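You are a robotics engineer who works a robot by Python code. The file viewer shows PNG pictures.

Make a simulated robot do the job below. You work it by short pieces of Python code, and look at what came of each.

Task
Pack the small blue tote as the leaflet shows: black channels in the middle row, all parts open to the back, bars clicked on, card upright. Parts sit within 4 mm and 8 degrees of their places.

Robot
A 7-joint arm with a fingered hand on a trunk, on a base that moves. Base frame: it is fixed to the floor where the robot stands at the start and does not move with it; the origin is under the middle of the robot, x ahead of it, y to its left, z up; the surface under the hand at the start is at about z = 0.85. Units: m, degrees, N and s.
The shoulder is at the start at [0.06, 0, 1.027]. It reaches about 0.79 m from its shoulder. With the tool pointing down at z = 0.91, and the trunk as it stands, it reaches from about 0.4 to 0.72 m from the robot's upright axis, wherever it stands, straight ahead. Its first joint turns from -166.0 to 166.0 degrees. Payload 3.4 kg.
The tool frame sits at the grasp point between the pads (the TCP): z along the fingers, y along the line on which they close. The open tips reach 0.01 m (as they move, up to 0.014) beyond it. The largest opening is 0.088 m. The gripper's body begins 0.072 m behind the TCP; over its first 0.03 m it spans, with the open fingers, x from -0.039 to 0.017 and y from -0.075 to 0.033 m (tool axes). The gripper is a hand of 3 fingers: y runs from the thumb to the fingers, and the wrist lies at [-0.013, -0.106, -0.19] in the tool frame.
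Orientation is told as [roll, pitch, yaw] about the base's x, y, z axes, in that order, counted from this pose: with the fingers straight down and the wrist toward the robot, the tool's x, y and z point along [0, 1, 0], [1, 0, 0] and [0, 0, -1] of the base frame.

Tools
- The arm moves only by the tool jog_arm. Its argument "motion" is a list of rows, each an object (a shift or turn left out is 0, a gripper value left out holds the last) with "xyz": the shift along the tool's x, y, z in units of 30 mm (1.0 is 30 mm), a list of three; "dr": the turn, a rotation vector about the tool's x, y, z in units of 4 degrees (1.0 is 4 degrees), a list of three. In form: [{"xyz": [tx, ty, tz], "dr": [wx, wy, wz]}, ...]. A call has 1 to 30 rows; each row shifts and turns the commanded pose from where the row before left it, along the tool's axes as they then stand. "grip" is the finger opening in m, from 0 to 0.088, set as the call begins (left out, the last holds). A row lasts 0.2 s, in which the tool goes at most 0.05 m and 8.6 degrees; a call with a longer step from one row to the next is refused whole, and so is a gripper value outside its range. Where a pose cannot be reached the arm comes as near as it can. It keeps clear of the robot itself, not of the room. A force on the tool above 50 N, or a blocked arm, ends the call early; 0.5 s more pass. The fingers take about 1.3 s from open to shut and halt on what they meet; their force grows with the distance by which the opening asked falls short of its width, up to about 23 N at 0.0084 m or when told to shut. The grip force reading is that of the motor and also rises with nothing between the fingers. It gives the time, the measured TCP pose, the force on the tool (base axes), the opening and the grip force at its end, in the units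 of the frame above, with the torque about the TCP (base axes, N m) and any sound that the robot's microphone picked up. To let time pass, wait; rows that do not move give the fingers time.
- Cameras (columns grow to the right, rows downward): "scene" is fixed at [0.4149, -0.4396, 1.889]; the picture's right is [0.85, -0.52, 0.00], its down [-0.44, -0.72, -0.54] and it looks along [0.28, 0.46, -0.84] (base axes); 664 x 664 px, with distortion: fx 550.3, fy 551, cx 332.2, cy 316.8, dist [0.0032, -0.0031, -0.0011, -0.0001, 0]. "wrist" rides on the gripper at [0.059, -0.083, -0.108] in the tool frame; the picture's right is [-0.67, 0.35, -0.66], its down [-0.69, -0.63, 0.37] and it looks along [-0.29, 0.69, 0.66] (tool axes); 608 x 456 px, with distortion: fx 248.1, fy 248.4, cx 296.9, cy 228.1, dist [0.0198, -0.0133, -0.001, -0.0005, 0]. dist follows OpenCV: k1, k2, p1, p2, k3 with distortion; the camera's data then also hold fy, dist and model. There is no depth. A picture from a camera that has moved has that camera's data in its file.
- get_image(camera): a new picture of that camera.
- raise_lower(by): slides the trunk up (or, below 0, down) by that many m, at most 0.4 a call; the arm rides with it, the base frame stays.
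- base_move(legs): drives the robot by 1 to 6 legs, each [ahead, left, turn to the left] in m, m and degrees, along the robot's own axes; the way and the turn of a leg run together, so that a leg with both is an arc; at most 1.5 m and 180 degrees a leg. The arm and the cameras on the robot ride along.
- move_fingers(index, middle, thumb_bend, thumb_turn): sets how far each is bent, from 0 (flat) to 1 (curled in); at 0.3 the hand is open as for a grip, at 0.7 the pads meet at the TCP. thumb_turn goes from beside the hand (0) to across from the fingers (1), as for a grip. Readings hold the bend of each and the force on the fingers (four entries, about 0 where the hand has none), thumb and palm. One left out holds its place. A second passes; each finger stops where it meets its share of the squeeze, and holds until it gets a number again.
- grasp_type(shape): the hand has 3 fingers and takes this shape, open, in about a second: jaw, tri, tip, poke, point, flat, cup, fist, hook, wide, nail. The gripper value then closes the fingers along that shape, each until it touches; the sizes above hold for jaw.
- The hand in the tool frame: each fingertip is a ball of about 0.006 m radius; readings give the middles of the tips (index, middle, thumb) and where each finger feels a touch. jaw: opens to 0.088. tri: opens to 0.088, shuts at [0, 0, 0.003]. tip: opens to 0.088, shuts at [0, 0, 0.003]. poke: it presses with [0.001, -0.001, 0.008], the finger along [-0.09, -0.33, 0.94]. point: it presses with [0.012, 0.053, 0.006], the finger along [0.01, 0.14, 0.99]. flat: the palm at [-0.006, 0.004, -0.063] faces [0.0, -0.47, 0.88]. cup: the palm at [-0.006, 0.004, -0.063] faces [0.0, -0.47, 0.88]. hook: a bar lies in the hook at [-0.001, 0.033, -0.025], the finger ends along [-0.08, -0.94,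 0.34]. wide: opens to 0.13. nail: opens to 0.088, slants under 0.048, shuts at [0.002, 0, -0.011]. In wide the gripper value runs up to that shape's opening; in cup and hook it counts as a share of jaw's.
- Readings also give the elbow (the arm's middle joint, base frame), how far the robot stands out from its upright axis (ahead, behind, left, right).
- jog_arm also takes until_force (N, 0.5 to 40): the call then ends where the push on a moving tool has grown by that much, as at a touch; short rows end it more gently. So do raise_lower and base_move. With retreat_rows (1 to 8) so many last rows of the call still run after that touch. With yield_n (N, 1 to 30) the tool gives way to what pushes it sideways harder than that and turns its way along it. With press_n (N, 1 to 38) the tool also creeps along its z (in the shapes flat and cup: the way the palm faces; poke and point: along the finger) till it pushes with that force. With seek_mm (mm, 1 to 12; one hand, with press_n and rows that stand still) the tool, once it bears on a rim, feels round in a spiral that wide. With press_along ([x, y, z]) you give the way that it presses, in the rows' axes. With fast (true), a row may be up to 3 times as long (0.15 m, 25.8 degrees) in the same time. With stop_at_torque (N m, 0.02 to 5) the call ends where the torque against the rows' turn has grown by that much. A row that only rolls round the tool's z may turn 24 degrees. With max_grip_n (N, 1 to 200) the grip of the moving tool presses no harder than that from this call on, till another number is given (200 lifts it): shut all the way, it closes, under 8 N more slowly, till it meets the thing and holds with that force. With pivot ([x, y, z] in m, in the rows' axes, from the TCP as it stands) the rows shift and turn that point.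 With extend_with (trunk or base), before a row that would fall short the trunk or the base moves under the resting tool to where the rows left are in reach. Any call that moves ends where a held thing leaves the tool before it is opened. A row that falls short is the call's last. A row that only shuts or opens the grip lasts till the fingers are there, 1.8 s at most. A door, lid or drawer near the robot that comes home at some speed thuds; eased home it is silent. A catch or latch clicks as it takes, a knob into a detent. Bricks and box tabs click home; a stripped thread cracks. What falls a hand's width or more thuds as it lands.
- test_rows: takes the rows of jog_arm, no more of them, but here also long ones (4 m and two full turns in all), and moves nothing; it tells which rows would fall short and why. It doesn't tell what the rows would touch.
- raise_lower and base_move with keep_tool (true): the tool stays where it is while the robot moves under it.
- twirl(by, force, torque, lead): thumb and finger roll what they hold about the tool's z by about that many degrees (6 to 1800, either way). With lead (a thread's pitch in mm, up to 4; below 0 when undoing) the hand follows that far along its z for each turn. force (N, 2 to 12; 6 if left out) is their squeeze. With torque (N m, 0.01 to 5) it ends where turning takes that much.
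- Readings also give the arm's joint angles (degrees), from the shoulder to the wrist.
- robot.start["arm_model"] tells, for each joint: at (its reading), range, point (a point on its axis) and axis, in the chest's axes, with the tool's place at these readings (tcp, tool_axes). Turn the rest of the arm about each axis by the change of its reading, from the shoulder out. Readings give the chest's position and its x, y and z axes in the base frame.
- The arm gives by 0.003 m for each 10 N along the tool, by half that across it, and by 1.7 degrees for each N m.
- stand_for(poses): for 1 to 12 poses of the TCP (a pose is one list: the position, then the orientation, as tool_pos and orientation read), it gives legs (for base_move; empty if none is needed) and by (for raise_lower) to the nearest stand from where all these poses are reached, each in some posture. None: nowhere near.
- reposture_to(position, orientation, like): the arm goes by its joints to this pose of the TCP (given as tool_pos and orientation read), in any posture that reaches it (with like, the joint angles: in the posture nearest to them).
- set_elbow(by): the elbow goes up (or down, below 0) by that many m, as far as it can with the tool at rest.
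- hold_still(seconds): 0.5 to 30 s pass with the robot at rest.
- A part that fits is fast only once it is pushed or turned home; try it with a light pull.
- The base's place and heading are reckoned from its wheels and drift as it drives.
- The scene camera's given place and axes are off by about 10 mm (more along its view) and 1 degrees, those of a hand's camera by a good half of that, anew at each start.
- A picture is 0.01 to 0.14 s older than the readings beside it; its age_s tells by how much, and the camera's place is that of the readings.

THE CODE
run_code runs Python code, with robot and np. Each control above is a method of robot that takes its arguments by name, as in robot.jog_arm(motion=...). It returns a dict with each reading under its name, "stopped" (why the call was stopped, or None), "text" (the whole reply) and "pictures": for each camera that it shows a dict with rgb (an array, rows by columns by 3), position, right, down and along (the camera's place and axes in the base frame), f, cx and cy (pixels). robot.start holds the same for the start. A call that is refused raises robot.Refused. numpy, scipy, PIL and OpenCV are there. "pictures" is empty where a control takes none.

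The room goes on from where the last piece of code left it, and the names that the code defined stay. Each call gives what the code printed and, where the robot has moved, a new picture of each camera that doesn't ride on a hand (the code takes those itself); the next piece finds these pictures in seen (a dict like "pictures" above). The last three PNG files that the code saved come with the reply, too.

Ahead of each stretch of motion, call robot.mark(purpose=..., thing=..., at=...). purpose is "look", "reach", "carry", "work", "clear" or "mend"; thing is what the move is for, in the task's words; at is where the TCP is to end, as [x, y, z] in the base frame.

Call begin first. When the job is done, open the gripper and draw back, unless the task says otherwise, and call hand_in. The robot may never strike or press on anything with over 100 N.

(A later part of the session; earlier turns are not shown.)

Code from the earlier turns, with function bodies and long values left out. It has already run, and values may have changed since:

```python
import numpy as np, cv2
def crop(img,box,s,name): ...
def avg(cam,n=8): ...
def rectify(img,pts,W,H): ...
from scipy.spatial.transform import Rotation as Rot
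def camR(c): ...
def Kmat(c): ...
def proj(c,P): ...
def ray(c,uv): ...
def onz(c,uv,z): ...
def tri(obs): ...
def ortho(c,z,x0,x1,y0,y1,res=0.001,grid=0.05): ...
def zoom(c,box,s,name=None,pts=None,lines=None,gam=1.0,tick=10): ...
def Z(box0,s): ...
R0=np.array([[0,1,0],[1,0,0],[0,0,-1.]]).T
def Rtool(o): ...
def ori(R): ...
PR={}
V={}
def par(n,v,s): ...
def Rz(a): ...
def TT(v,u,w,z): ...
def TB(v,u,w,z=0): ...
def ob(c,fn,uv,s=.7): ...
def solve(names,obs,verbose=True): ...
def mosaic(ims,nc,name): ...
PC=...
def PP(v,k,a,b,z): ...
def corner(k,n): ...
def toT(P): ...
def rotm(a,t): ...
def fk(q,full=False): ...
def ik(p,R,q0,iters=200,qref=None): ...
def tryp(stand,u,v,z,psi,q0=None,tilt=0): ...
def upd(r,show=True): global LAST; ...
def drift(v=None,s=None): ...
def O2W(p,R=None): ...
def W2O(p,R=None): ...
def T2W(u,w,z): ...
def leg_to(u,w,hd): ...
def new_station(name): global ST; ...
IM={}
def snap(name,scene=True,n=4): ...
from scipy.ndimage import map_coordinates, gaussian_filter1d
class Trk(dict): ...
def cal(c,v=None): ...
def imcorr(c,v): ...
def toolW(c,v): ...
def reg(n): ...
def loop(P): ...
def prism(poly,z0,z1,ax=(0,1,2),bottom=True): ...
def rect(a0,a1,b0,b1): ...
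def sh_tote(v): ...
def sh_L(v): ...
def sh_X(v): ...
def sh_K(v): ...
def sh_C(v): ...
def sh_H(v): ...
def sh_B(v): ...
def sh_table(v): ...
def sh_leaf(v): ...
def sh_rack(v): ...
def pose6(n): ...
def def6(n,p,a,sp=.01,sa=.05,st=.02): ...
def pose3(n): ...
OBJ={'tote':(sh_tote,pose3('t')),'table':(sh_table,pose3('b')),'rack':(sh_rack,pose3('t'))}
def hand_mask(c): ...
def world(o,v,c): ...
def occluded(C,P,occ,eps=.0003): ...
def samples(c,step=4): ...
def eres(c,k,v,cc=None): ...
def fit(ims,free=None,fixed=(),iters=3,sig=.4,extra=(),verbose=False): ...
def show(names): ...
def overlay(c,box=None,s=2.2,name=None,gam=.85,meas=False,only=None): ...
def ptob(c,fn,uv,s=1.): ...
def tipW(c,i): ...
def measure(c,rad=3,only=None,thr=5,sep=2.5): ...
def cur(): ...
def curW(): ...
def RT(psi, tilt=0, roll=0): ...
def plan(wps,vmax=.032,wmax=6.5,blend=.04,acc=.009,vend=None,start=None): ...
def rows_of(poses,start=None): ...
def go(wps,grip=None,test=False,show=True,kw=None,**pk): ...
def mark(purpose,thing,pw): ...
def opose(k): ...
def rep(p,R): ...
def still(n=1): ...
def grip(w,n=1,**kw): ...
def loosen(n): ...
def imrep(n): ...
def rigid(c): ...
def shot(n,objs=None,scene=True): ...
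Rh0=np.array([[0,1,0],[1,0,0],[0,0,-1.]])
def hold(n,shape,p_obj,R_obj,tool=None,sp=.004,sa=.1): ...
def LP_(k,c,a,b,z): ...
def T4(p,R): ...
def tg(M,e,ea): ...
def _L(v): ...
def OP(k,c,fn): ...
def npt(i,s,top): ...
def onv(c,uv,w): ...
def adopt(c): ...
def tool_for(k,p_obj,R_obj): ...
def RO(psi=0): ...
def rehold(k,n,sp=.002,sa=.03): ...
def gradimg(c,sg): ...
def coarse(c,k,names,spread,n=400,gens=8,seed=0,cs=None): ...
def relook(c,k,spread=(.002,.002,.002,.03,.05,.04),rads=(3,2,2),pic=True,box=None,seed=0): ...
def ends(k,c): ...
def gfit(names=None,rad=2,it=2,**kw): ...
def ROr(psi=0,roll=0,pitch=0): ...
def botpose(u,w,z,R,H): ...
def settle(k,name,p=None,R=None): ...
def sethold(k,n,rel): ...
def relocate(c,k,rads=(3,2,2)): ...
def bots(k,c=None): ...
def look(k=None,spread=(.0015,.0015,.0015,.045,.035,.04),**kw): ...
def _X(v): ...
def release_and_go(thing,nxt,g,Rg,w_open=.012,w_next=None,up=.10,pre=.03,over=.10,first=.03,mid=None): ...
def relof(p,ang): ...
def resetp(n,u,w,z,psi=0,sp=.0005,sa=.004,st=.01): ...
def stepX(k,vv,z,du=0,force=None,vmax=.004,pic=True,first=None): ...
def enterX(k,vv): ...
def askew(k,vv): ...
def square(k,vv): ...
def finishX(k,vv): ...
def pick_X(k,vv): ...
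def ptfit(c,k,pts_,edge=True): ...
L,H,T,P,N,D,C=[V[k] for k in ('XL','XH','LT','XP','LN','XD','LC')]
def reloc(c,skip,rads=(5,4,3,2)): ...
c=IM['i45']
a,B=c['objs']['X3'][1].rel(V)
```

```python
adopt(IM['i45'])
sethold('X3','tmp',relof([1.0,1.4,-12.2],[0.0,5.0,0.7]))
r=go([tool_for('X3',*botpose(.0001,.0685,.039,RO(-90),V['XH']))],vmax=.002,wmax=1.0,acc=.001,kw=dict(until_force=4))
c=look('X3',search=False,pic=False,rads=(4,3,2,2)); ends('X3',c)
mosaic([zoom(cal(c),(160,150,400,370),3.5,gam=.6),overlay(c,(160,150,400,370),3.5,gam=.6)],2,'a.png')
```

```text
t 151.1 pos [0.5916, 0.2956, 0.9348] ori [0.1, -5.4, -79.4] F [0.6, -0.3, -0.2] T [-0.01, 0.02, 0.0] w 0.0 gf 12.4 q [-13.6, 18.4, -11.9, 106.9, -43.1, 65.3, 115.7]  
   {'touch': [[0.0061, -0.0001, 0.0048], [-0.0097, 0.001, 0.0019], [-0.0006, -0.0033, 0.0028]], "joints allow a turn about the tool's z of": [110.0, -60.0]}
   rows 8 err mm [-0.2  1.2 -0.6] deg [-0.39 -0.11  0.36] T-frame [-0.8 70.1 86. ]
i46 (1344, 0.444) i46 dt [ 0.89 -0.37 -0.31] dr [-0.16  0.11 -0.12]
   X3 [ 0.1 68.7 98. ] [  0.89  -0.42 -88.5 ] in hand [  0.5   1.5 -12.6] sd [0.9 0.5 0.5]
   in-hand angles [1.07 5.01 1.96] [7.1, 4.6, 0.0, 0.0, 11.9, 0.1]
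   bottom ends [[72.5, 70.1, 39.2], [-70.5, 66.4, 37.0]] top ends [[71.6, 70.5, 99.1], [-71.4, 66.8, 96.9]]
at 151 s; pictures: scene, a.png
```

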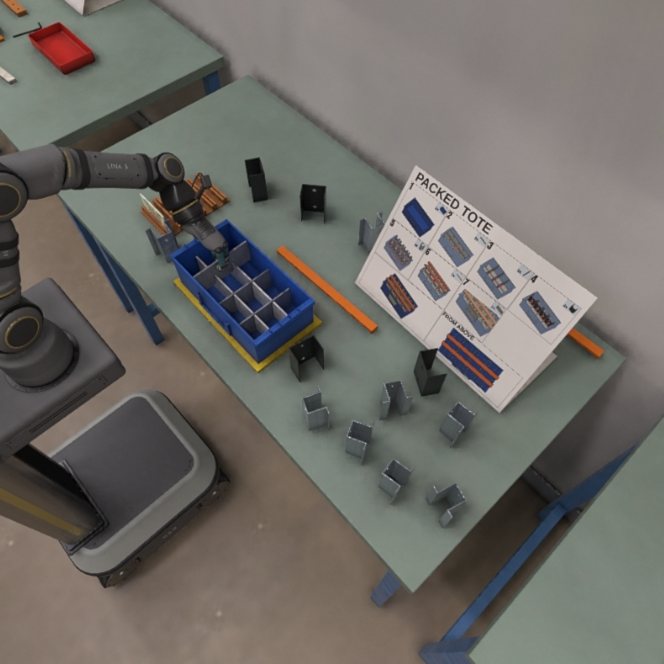

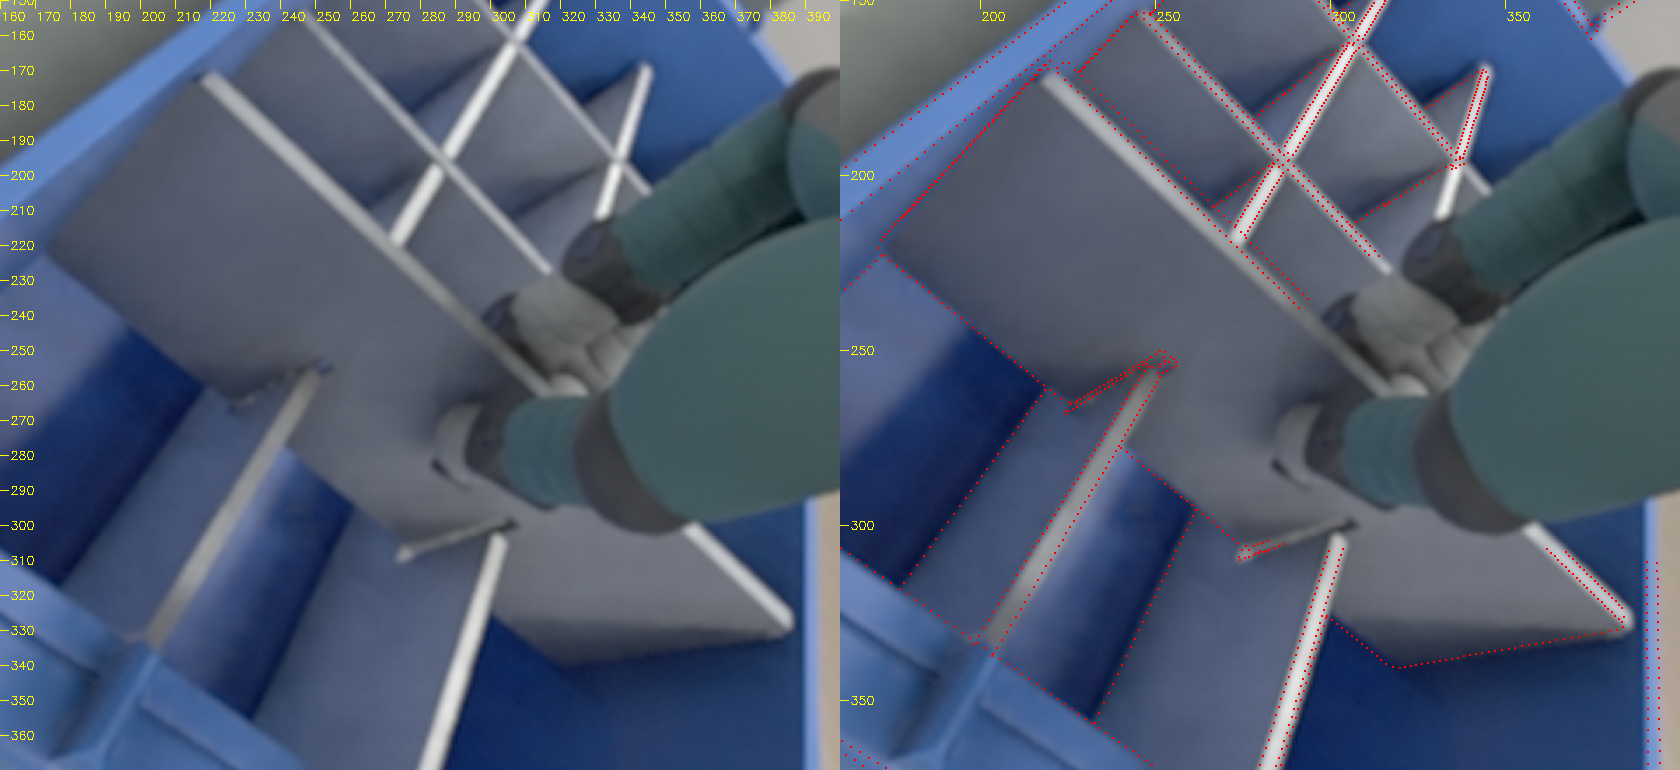

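```python
c=IM['i46']
sethold('X3','hfix',IM['i45']['objs']['X3'][1].rel(V)); c['objs']['X3']=OBJ['X3']
reloc(c,['X3'],(3,2)); adopt(c); ends('X3',c); print(rep(*OBJ['X3'][1](V,c)))
r=go([tool_for('X3',*botpose(.0001,.0686,.037,RO(-90),V['XH'])),tool_for('X3',*botpose(.0001,.0686,.024,RO(-90),V['XH']))],vmax=.002,wmax=.6,acc=.001,blend=.0005,kw=dict(until_force=3.5))
c=look('X3',search=False,pic=False,rads=(2,2)); ends('X3',c)
mosaic([zoom(cal(c),(160,150,400,370),3.5,gam=.6),overlay(c,(160,150,400,370),3.5,gam=.6)],2,'a.png')
```

```text
(1254, 0.448) i46 dt [ 0.89 -0.37 -0.32] dr [-0.16  0.11 -0.12]
   bottom ends [[71.3, 70.1, 36.5], [-71.7, 66.1, 37.7]] top ends [[71.8, 70.6, 96.4], [-71.2, 66.5, 97.6]]
(array([ 0.3, 68.6, 97. ]), array([ -0.51,  -0.43, -88.39]))
t 153.7 pos [0.592, 0.2939, 0.922] ori [0.7, -4.8, -80.9] F [-0.2, 0.8, 0.4] T [0.01, -0.01, 0.02] w 0.0 gf 12.1 q [-13.5, 20.1, -12.1, 106.9, -42.5, 64.3, 117.8]  
   {'touch': [[0.0045, -0.0004, 0.0033], [-0.0101, 0.0008, 0.0019], [-0.0001, -0.0017, 0.0028]], "joints allow a turn about the tool's z of": [110.0, -70.0]}
   rows 12 err mm [-0.1 -0.8  1. ] deg [ 0.21 -0.17  0.28] T-frame [-0.8 68.3 73.2]
i47 (1256, 0.341) i47 dt [ 0.7   0.46 -0.87] dr [-0.16  0.17 -0.17]
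   X3 [ 0.2 67.9 84.6] [  0.74  -0.32 -90.26] in hand [  0.6   1.8 -11.6] sd [0.2 0.6 0.6]
   in-hand angles [0.42 4.64 1.7 ] [7.1, 4.8, 0.0, 0.0, 12.3, 0.0]
   bottom ends [[72.5, 67.2, 25.7], [-70.5, 67.9, 23.8]] top ends [[71.8, 67.6, 85.6], [-71.3, 68.2, 83.7]]
at 154 s; pictures: scene, a.png
```

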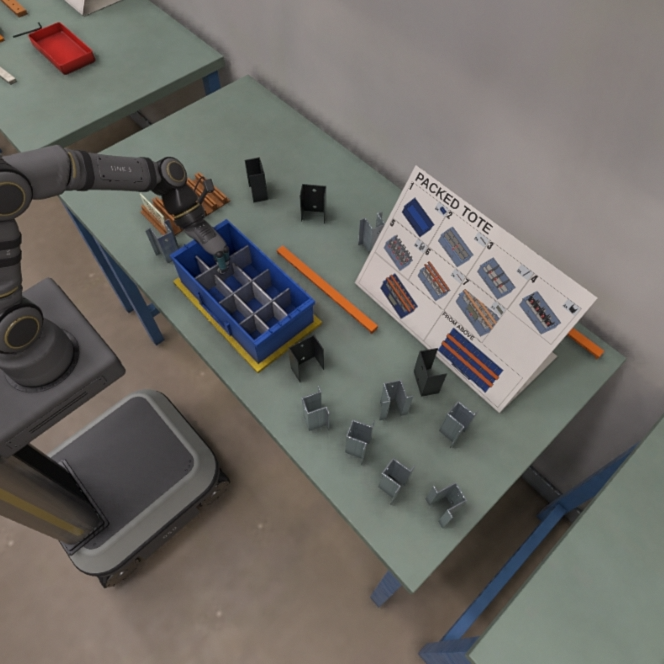

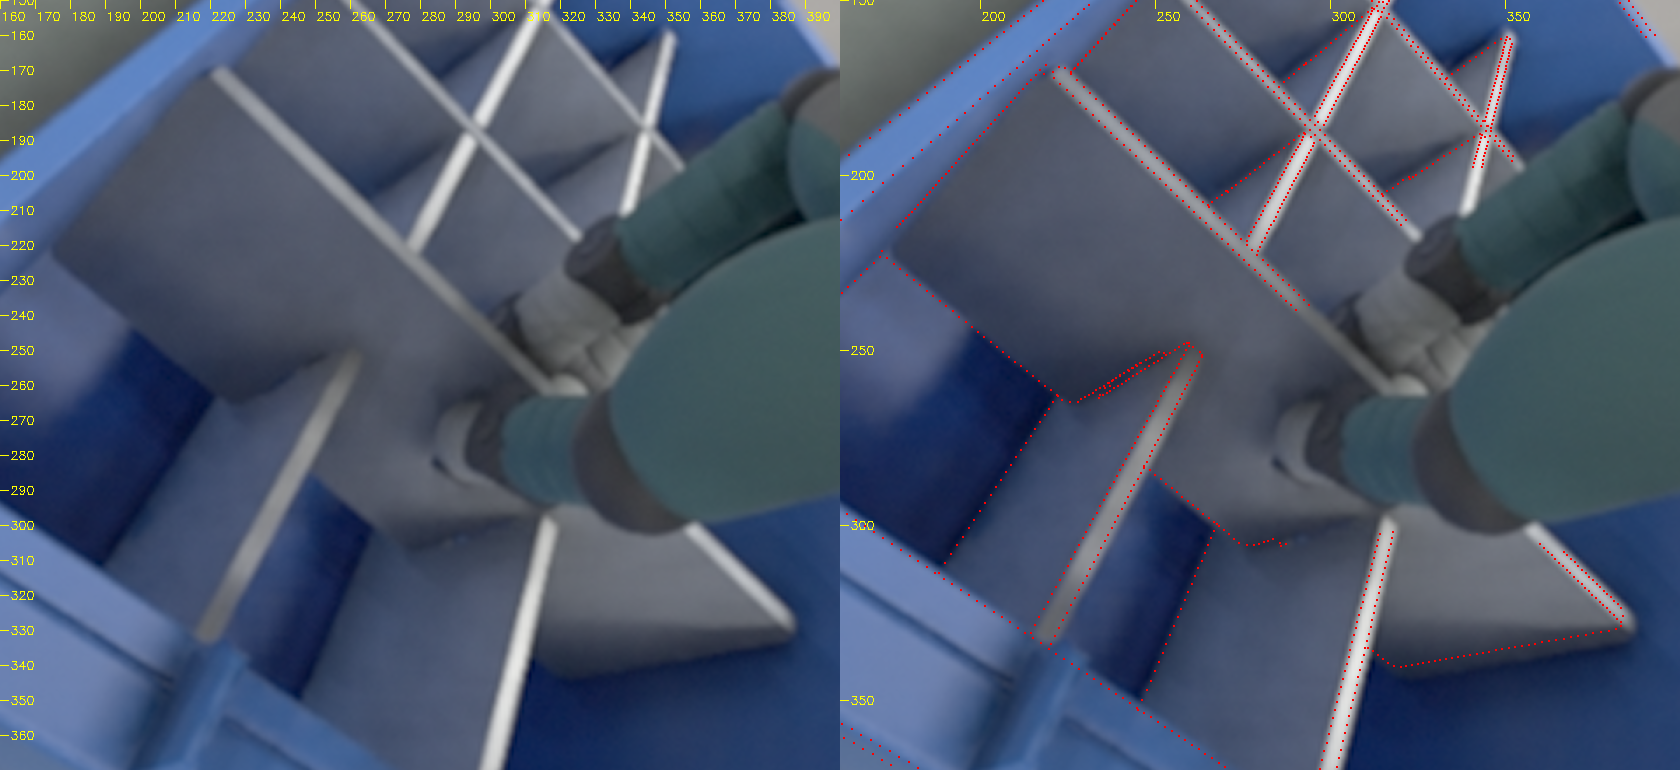

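```python
p,R=curW()
r=go([(p+[0,0,-.023],R)],vmax=.004,acc=.002,kw=dict(until_force=5))
c=look('X3',search=False,pic=False,rads=(2,2)); ends('X3',c)
overlay(c,(100,100,420,420),3.5,'a.png',gam=.6)
for k in PC:
    p,R=opose(k); print(k,*rep(p,R))
show('CW CD CH HW HD HF HH pt')
```

```text
t 156.2 pos [0.5912, 0.2954, 0.9026] ori [0.7, -4.8, -80.9] F [-0.7, -1.1, 1.8] T [0.01, -0.01, 0.03] w 0.0 gf 12.0 q [-13.7, 22.5, -12.2, 107.8, -43.1, 61.8, 120.3] STOP stopped in row 8: the force on the tool changed by as much as was asked; the commanded pose now lies on the row's line, as far along as the tool got
   {'touch': [[0.004, 0.0009, 0.0041], [-0.0096, 0.0012, 0.0022], [0.0001, -0.0022, 0.003]], "joints allow a turn about the tool's z of": [120.0, -70.0], 'stopped in row 8': "the force on the tool changed by as much as was asked; the commanded pose now lies on the row's line, as far along as the tool got"}
   rows 8 err mm [-1.3  1.   3.8] deg [ 0.18 -0.2   0.17] T-frame [-1.3 70.  53.8]
i48 (1087, 0.552) i48 dt [0.16 0.19 0.1 ] dr [0.04 0.06 0.06]
   X3 [-1.  68.7 65.8] [  0.5    1.03 -90.49] in hand [  0.5   1.9 -12. ] sd [0.2 0.6 0.6]
   in-hand angles [-0.02  5.83  1.3 ] [7.7, 5.5, 0.0, 0.1, 12.0, 0.0]
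   bottom ends [[71.0, 69.2, 6.5], [-72.0, 70.4, 5.2]] top ends [[70.5, 68.1, 66.4], [-72.6, 69.4, 65.1]]
C1 [229.  245.7   0. ] [  0.     0.   153.77]
C2 [281.5  91.2   0. ] [   0.      0.   -138.86]
C3 [  -5.7 -213.8    0. ] [   0.      0.   -101.43]
C4 [ 154.8 -400.7    0. ] [  0.     0.   -31.16]
H1 [-48.6 228.5   0. ] [ 0.    0.   83.82]
H2 [322.2 -72.8   0. ] [ 0.    0.   73.72]
H3 [ -68.3 -309.1    0. ] [  0.     0.   -23.25]
H4 [ -45.6 -404.8    0. ] [  0.     0.   -63.99]
H5 [ -48.2 -498.9    0. ] [  0.     0.   -77.76]
H6 [  -8.5 -590.4    0. ] [  0.     0.   165.95]
H7 [  59.6 -392.2    0. ] [   0.      0.   -118.96]
H8 [ 114.2 -505.1    0. ] [  0.     0.   -87.25]
CW=57.87(0.11) CD=37.98(0.13) CH=90.34(0.14) HW=33.64(0.17) HD=37.43(0.13) HF=58.54(0.38) HH=90.93(0.18) pt=1.73(0.08)
at 156 s; pictures: scene, a.png
```

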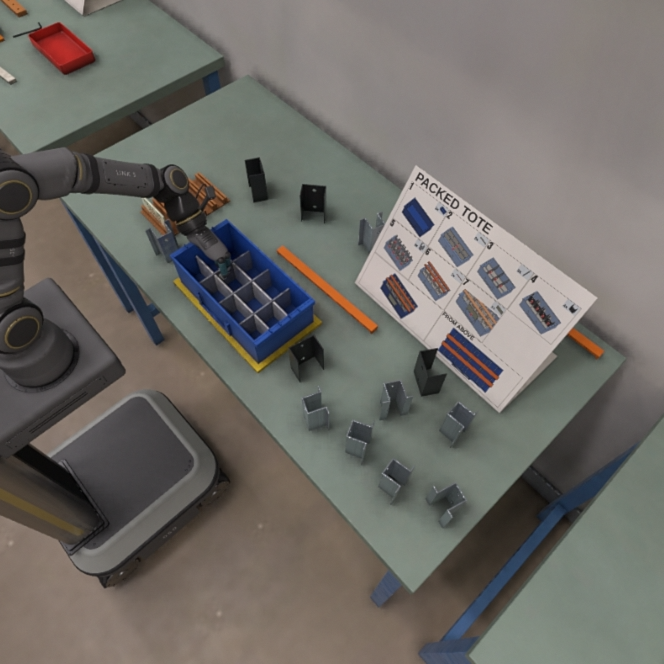

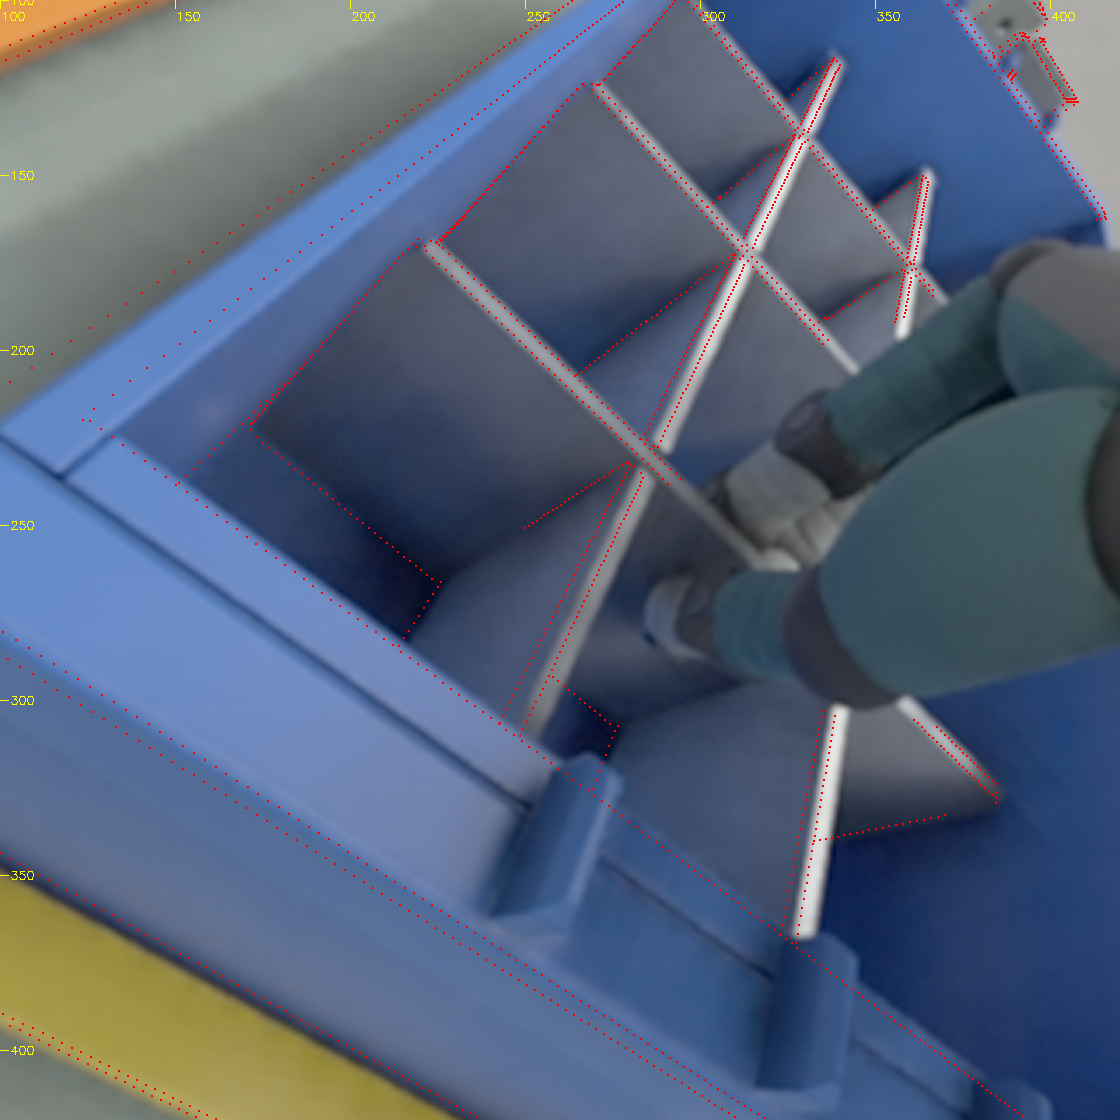

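```python
for stand in [(-.39,.17,0,.08)]:
    for n,a in dict(C2=(.281,.091,.08,-49),C2up=(.25,.09,.2,-40),c2=(0,.0345,.085,90),c2up=(0,.0345,.2,90),C1=(.245,.238,.08,-26),C1up=(.23,.23,.2,-30),c3=(-.018,-.0345,.085,-180),c3up=(-.018,-.0345,.2,-180),c4=(-.018,-.1035,.085,-180),c4up=(-.018,-.1035,.2,-180)).items():
        print(n,*tryp(stand,*a))
settle('X3','X3p',T2W(0,.0686,.065),RO(-90))
p,R=curW(); mark('clear','cross divider',p+[0,0,.08])
grip(.012)
r=upd(robot.raise_lower(by=.08))
mark('reach','black channel',opose('C2')[0]+[0,0,.08])
leg=leg_to(-.39,.17,0); print(leg)
r=upd(robot.base_move(legs=[leg])); print(r['robot x, y, heading'],r['chest position'])
new_station('A2')
def locate(c,rads=(6,4,3,2,2),skip=(),extra=()):
    n=c['nm']; s=c['st']
    for rad in rads:
        measure(c,rad)
        for k in skip: c['M'].pop(k,None)
        o=fit([c],free=lambda m:m.startswith(n+'.') or m.startswith(s+'_') or any(m.startswith(e) for e in extra))
    print(o,end=' '); imrep(n); show([s+'_x',s+'_y',s+'_a']); adopt(c)
c=shot('b0'); locate(c); overlay(c,name='a.png')
```

```text
C2 [ -3.  56.  -6.  59. -33.  44.  69.] 0.0 0.0 0.531
C2up [  0.  37.  -3.  70. -28.  47.  52.] 0.0 0.0 0.509
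c2 [  49.   33.   17.  101.   22.   71. -135.] 0.0 0.0 0.419
c2up [  44.   20.   10.   94.   27.   88. -130.] 0.0 0.0 0.44
C1 [-15.  45.  -4.  79. -39.  32.  68.] 0.0 0.0 0.485
C1up [-13.  32.  -1.  77. -33.  47.  60.] 0.0 0.0 0.491
c3 [ -3.  46. -38.  88.   7.  86. 144.] 0.0 0.0 0.459
c3up [  0.  33. -34.  82.  -3. 102. 145.] 0.0 0.0 0.478
c4 [ 12.  50. -31.  76.   1.  88. 140.] 0.0 0.0 0.492
c4up [ 14.  40. -28.  69.  -6. 104. 139.] 0.0 0.0 0.51
t 157.6 pos [0.5909, 0.2948, 0.9015] ori [0.7, -4.8, -80.9] F [0.2, 0.1, -0.7] T [-0.02, -0.01, -0.02] w 0.014 gf 0.0 q [-13.8, 22.6, -12.2, 107.8, -43.0, 61.8, 120.3]  
   {'mean force': [0.29, -0.73, 1.07], "joints allow a turn about the tool's z of": [120.0, -70.0]}
   tips [[0.005, 0.0121, 0.0021], [-0.0104, 0.0117, 0.0031], [0.0002, -0.0125, 0.002]] [0.0, 0.0, 0.0, 0.0, 0.1, 0.0]
t 159.3 pos [0.5914, 0.2951, 0.9804] ori [0.7, -4.8, -80.9] F [0.1, 0.0, 0.5] T [0.01, 0.01, 0.0] w 0.0143 gf 0.0 q [-13.6, 22.7, -11.9, 107.8, -43.1, 61.8, 120.5]  
[0.06849762279288157, 0.004698318443335146, -0.6544743749182605]
t 160.6 pos [0.6558, 0.3067, 0.9821] ori [0.7, -4.8, -81.7] F [-0.5, 0.0, 0.0] T [0.0, 0.01, -0.02] w 0.0143 gf 0.1 q [-13.5, 22.6, -12.0, 107.8, -43.2, 61.7, 120.4]  
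[0.1866, 0.3199, 11.1] [0.1858, 0.3179, 1.106]
(1090, 0.443) b0 dt [ 0.  -0.   0.7] dr [0.02 0.25 0.  ]
A2_x=3.28(0.43) A2_y=7.19(0.79) A2_a=-0.07(0.08)
at 161 s; pictures: scene, a.png
```

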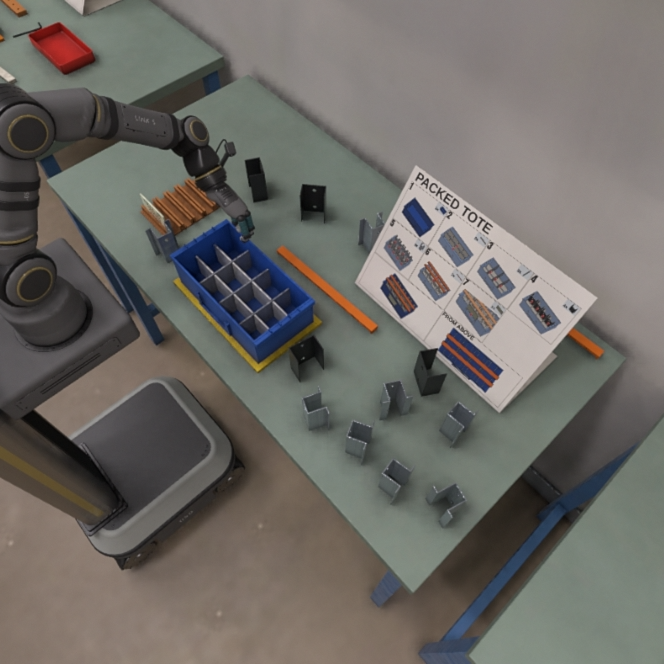

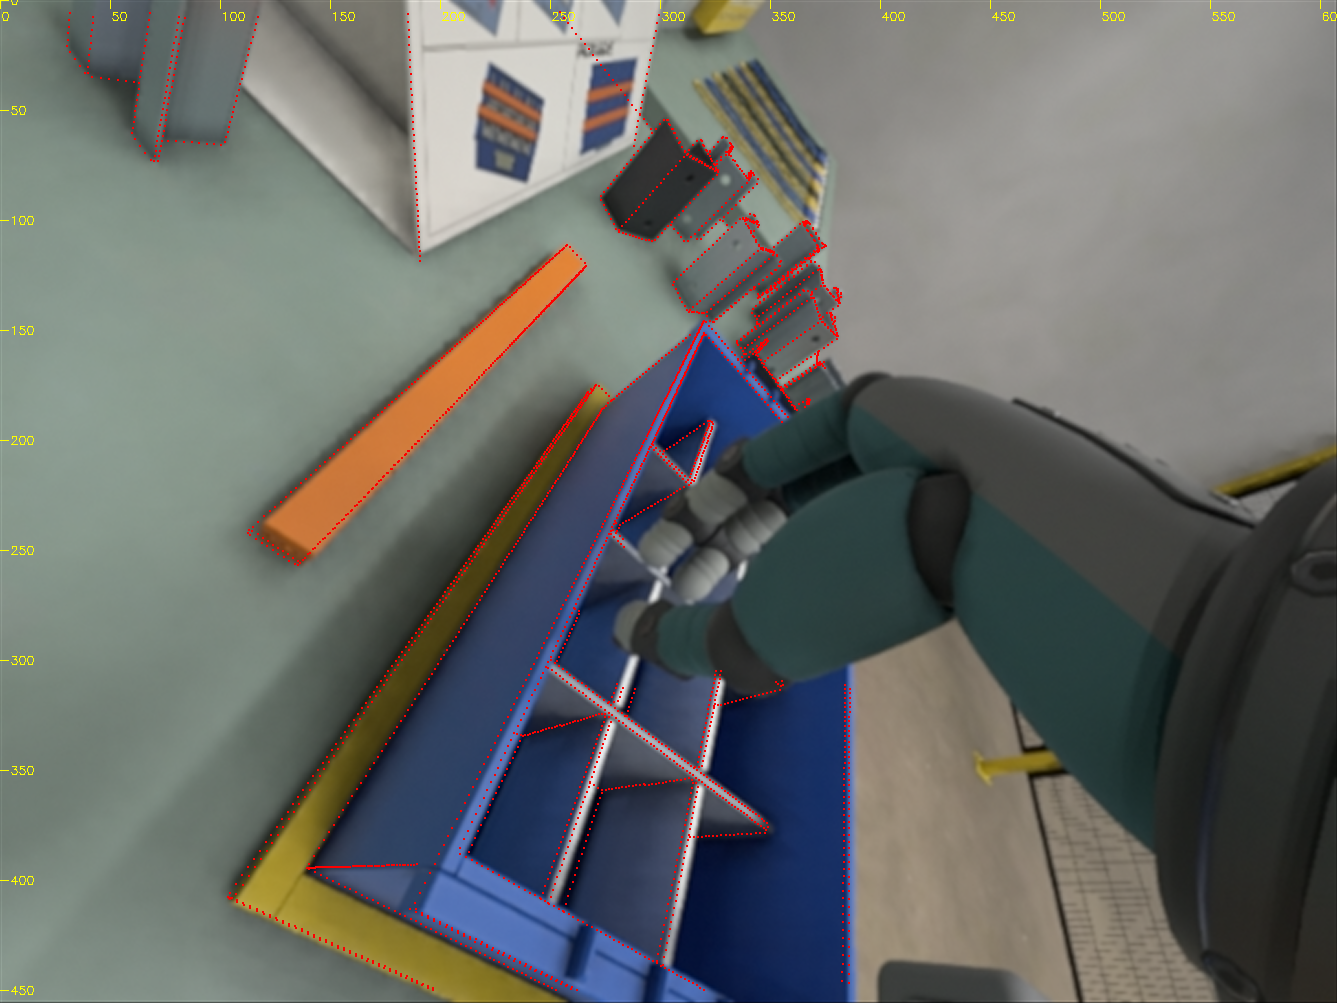

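```python
def sh_frame(v):
    W,L,yl,yh=v['Wo'],v['Lo'],v['yl'],v['yh']
    return prism(rect(-W-yl,W+yl,-L-yl,L+yl),0,yh),[(-W-yl,-W-.001,-L-yl,L+yl,0,yh),(W+.001,W+yl,-L-yl,L+yl,0,yh),(-W,W,L+.001,L+yl,0,yh),(-W,W,-L-yl,-L-.001,0,yh)]
def sh_box(v):
    W,L,H,t,lip,fl=[v[k] for k in ('Wo','Lo','H','tw','lip','fl')]; yh=v['yh']
    E=[loop([(a,b,H) for a,b in rect(-W,W,-L-lip,L+lip)]),loop([(a,b,H) for a,b in rect(-W+t,W-t,-L+t,L-t)])]
    E.append(np.array([[(a,b,yh),(a,b,H-.008)] for a,b in rect(-W,W,-L,L)]))
    B=[(-W,-W+t,-L,L,0,H),(W-t,W,-L,L,0,H),(-W,W,-L,-L+t,0,H),(-W,W,L-t,L,0,H),(-W,W,L,L+lip,H-v['lipz'],H),(-W,W,-L-lip,-L,H-v['lipz'],H)]
    return np.concatenate(E),B
for n,val in dict(gL1=.0245,gL2=-.0245,gX1=-.0005,gX2=-.0697,gX3=.0686,gz=.065).items(): par(n,val,.0005)
def sh_grid(v):
    T=v['LT']/2; z=v['gz']; L=.136; X=.0715; E=[];B=[]
    ys=[-L,v['gX2'],v['gX1'],v['gX3'],L]
    for k in ('gL1','gL2'):
        B.append((v[k]-T,v[k]+T,-L,L,.005,z))
        for s in (1,-1):
            for a,b in zip(ys[:-1],ys[1:]): E.append([(v[k]+s*T,a+.005,z),(v[k]+s*T,b-.005,z)])
    xs=[-X,v['gL2'],v['gL1'],X]
    for k in ('gX1','gX2','gX3'):
        B.append((-X,X,v[k]-T,v[k]+T,.005,z))
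        for s in (1,-1):
            for a,b in zip(xs[:-1],xs[1:]): E.append([(a+.003,v[k]+s*T,z),(b-.003,v[k]+s*T,z)])
    return np.array(E),B
for a in 'xya': par('y'+a+'0',V['t'+a],.0005 if a!='a' else .002)
framepose=lambda v,c:(np.array([v['yx0'],v['yy0'],v['zt']]),Rz(v['ya0']))
T_old=[V['tx'],V['ty'],V['ta']]
def newtote(n,sp=.002,sa=.01):
    for a in 'xya': par(n+a,V['t'+a],sp if a!='a' else sa)
    OBJ['tote']=(sh_box,pose3(n)); OBJ['grid']=(sh_grid,pose3(n))
for k in ('L1','L2','X1','X2','X3'): OBJ.pop(k)
OBJ['frame']=(sh_frame,framepose); newtote('T2')
L_=[IM['b0'],IM['b0_s']]
for n in ('i48',):
    pass
for c in L_: c['objs']=dict(OBJ)
for rad in (4,3,2,2):
    for c in L_: measure(c,rad)
    o=fit(L_,free=lambda m:m.startswith(('b0.','A2_','T2','gL','gX','gz')))
print(o); imrep('b0'); show('A2_x A2_y A2_a gL1 gL2 gX1 gX2 gX3 gz')
print('tote shift',toT([V['T2x'],V['T2y'],0])[0,:2]*1000,np.degrees(V['T2a']-V['ta']))
overlay(IM['b0'],(50,100,420,456),3.2,'a.png')
a=IM['a0_s']['flt'];b=IM['b0_s']['flt']
mosaic([zoom({'rgb':np.clip(128+2*(b-a),0,255)},(160,205,335,380),6)],1,'b.png')
```

```text
(2539, 0.161)
b0 dt [ 0.    0.   -0.41] dr [-0.06  0.1  -0.  ]
A2_x=3.81(0.43) A2_y=7.75(0.80) A2_a=-0.15(0.08) gL1=25.85(0.20) gL2=-23.91(0.25) gX1=-0.74(0.44) gX2=-69.91(0.44) gX3=68.56(0.16) gz=63.08(0.25)
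tote shift [ 0.1531 -0.3142] 0.24322922896028043
at 161 s; pictures: a.png, b.png
```

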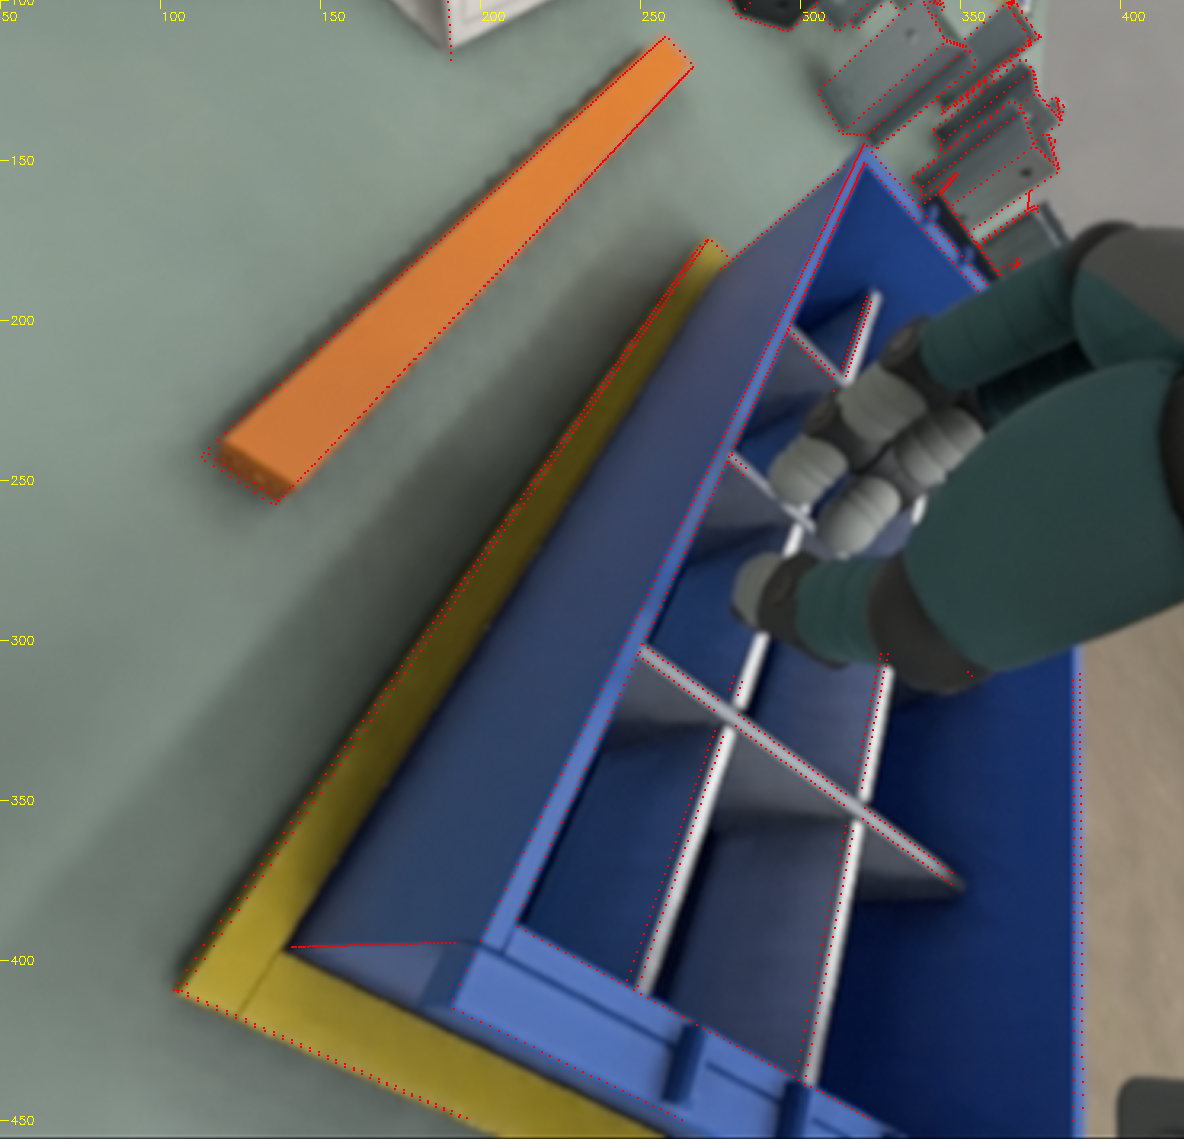

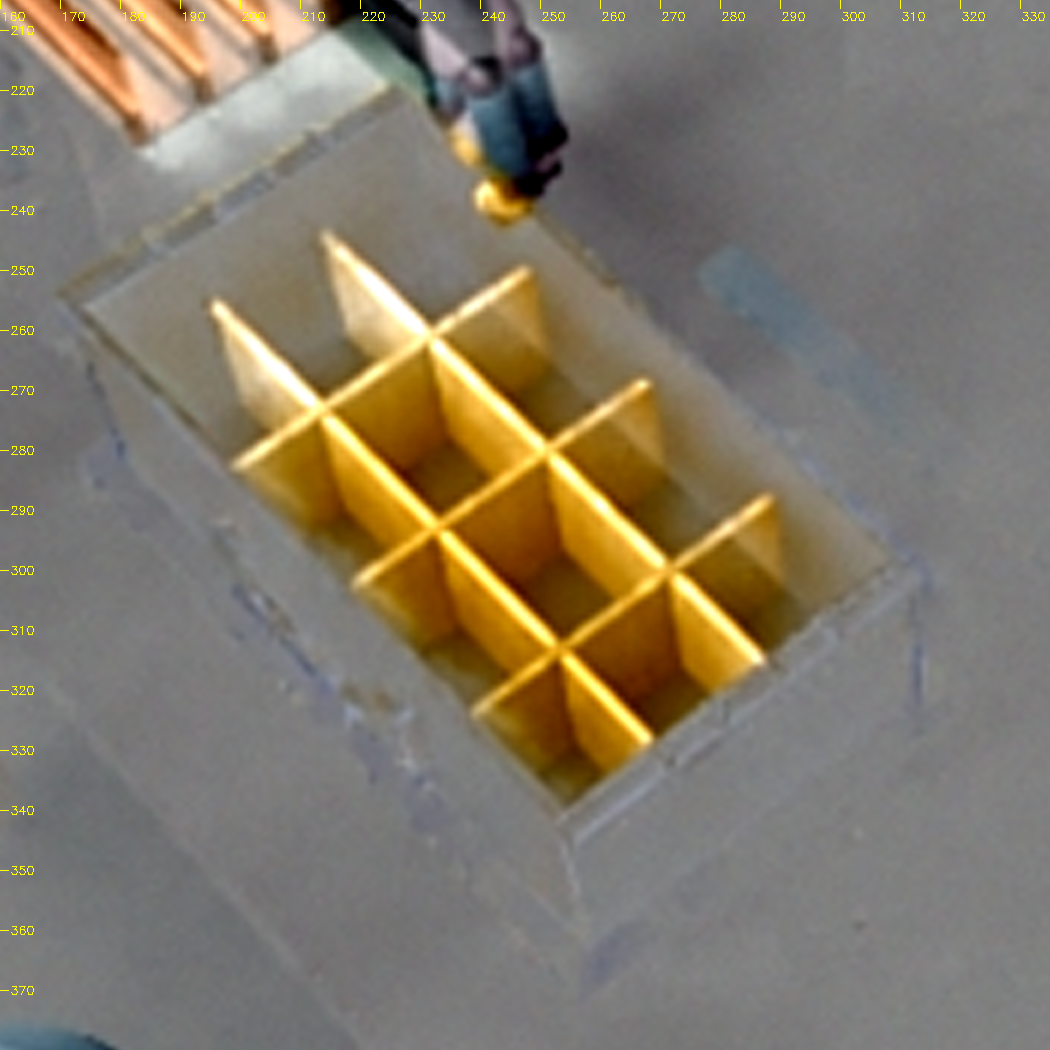

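```python
def _grid(v):
    T=v['LT']/2; z=v['gz']; L=.136; X=.0715; E=[];B=[]
    ys=[-L,v['gX2'],v['gX1'],v['gX3'],L]
    for k in ('gL1','gL2'):
        B.append((v[k]-T,v[k]+T,-L,L,.005,z))
        for a,b in zip(ys[:-1],ys[1:]): E.append([(v[k],a+.006,z),(v[k],b-.006,z)])
    xs=[-X,v['gL2'],v['gL1'],X]
    for k in ('gX1','gX2','gX3'):
        B.append((-X,X,v[k]-T,v[k]+T,.005,z))
        for a,b in zip(xs[:-1],xs[1:]): E.append([(a+.004,v[k],z),(b-.004,v[k],z)])
    return np.array(E),B
sh_grid.__code__=_grid.__code__
_measure2=measure
def measure(c,rad=3,only=None,thr=5,sep=2.5):
    _measure2(c,rad,only,thr,sep)
    if 'grid' in c['objs'] and (only is None or 'grid' in only):
        c['M'].pop('grid',None); sm=samples(c).get('grid')
        if sm is None: return
        I,uv,T=sm; N=np.c_[-T[:,1],T[:,0]]; cc=cal(c); E,_=world(c['objs']['grid'],V,c)
        wpx=np.array([.003*c['f']/np.linalg.norm(E[i].mean(0)-cc['position']) for i in I]); s=np.arange(-12,12.01,.25)
        G=uv[:,None,None]+s[None,:,None,None]*N[:,None,None]+np.array([-1.5,0,1.5])[None,None,:,None]*T[:,None,None]
        pr=map_coordinates((c['flt'][...,0]/255)**1.5,[G[...,1],G[...,0]],order=1,mode='nearest').mean(2); q=[];ok=[]
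        for i in range(len(I)):
            g=gaussian_filter1d(pr[i],2.5,order=1); h=max(4,int(round(wpx[i]*2)))
            sc_=np.minimum(np.roll(g,h),-np.roll(g,-h)); sc_[np.abs(s)>rad+1]=-1; j=sc_.argmax()
            lo=max(0,j-h-4); a=lo+g[lo:j+1].argmax(); b=j+g[j:j+h+5].argmin()
            q.append(uv[i]+N[i]*(s[a]+s[b])/2); ok.append(sc_[j]>.003)
        q=np.array(q); ok=np.array(ok)
        if ok.sum()>2:
            xn=cv2.undistortPoints(q[ok].reshape(-1,1,2),Kmat(c),np.array(c['dist'],float)).reshape(-1,2); cnt=np.bincount(I[ok])[I[ok]]
            c['M']['grid']=(I[ok],np.c_[xn,np.ones(len(xn))],1/np.sqrt(1+cnt/8.),q[ok])
for n in ('gL1','gL2','gX1','gX2','gX3','gz'): V[n]=PR[n][0]; PR[n]=(PR[n][0],.0003)
for rad in (4,3,2,2):
    for c in L_: measure(c,rad)
    o=fit(L_,free=lambda m:m.startswith(('b0.','A2_','T2','gL','gX','gz')))
print(o); imrep('b0'); show('A2_x A2_y A2_a gL1 gL2 gX1 gX2 gX3 gz')
print('tote shift',toT([V['T2x'],V['T2y'],0])[0,:2]*1000,np.degrees(V['T2a']-V['ta']))
overlay(IM['b0'],(50,100,420,456),3.2,'a.png'); adopt(IM['b0'])
```

```text
(2477, 0.149)
b0 dt [ 0.    0.   -0.45] dr [-0.07  0.07 -0.  ]
A2_x=3.64(0.43) A2_y=7.99(0.80) A2_a=-0.15(0.08) gL1=24.36(0.13) gL2=-24.72(0.15) gX1=-0.05(0.23) gX2=-69.34(0.21) gX3=69.60(0.12) gz=65.18(0.14)
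tote shift [0.003  0.0189] 0.2191547717615377
at 161 s; pictures: a.png
```

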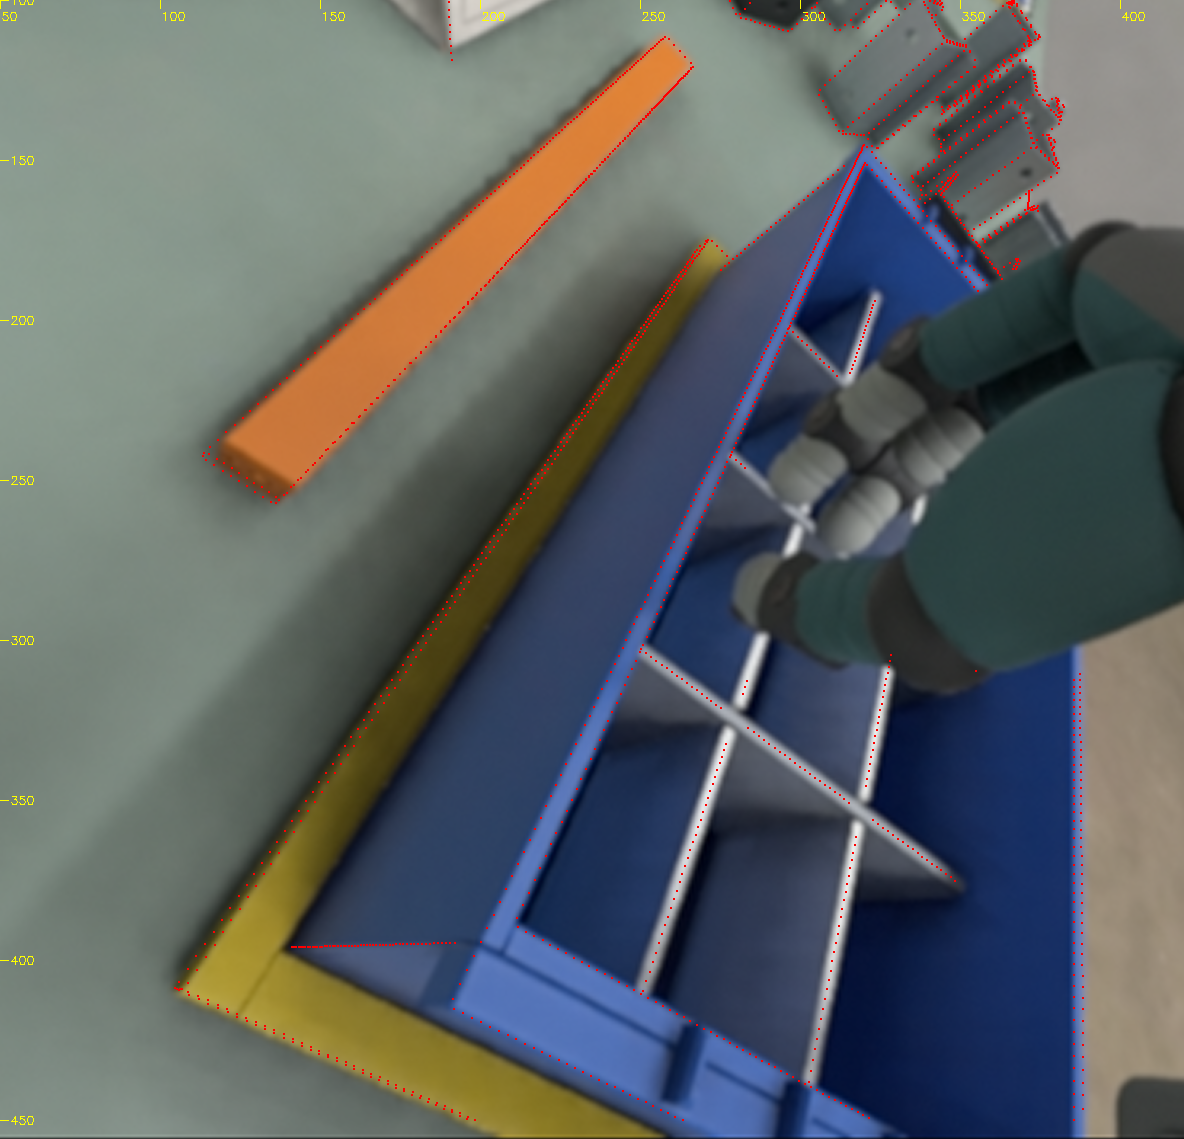

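```python
for a in 'xya': V['t'+a]=V['T2'+a]
ROWS={'F':-.0485,'M':-.0001,'B':.0483}; COLS={1:.1036,2:.0346,3:-.0346,4:-.1036}
def grasp_pose(k,mode,depth=.012):
    """mode: 'x+'/'x-' across the legs (hand yaw = heading +-90); 'w0'/'w1' pinch on the web, fingers/thumb inside"""
    p,R=opose(k); D=V[k[0]+'D']; H=V[k[0]+'H']
    off,dy={'x+':((-.004,0),90),'x-':((-.003,0),-90),'w0':((-D/2+.001,0),0),'w1':((-D/2+.001,0),180)}[mode]
    return p+R@[off[0],off[1],H-depth],R@Rz(np.radians(dy))@R0
def settle3(k,name,p=None,R=None,sp=.003,sa=.06):
    if p is None: p,R=OBJ[k][1](V,None)
    OBJ[k]=(OBJ[k][0],def6(name,p,np.arctan2(R[1,0],R[0,0]),sp,sa,.002)); PR[name+'z']=(p[2],.0004)
def relocate3(c,k,rads=(3,2,2)):
    nm=k+'_'+c['nm']; settle3(k,nm); c['objs'][k]=OBJ[k]; s=IM[c['nm']+'_s']; s['objs'][k]=OBJ[k]
    for rad in rads:
        measure(c,rad); measure(s,1.5,only=[k]); o=fit([c,s],free=lambda m:m.startswith(nm) or m.startswith(c['nm']+'.'))
    adopt(c); print(o,k,*rep(*opose(k)),'tool',*rep(*curW()))
g,Rg=grasp_pose('C2','x+'); mark('reach','black channel',g)
p,R=curW(); wp=[(g+[0,0,.07],Rg),(g+[0,0,.03],Rg)]
go(wp,test=True)
r=go(wp,grip=.076,blend=.035)
c=look(pic=False); relocate3(c,'C2'); overlay(c,name='a.png',gam=.7)
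```

```text
12 every row is in reach
fingertips at the last pose, as now bent (base frame): [[0.878, 0.37, 0.955], [0.869, 0.358, 0.955], [0.856, 0.381, 0.956]]
t 163.4 pos [0.865, 0.3716, 0.957] ori [0.0, 0.2, -37.8] F [0.0, 0.7, 0.2] T [-0.02, -0.01, 0.02] w 0.0748 gf 0.1 q [0.9, 55.7, 0.1, 55.0, -36.5, 48.7, 67.6]  
   {"joints allow a turn about the tool's z of": [20.0, -90.0]}
   rows 12 err mm [-0.5 -1.7 -0.2] deg [0.12 0.16 0.05] T-frame [284.   91.2 108.2]
i49 (405, 0.198) i49 dt [-0.21  0.53  0.07] dr [-0.04 -0.05  0.06]
(436, 0.199) C2 [282.2  90.    0.1] [  -0.01    0.04 -139.42] tool [283.3  91.2 108.1] [-179.91   -0.03   41.02]
at 163 s; pictures: scene, a.png
```

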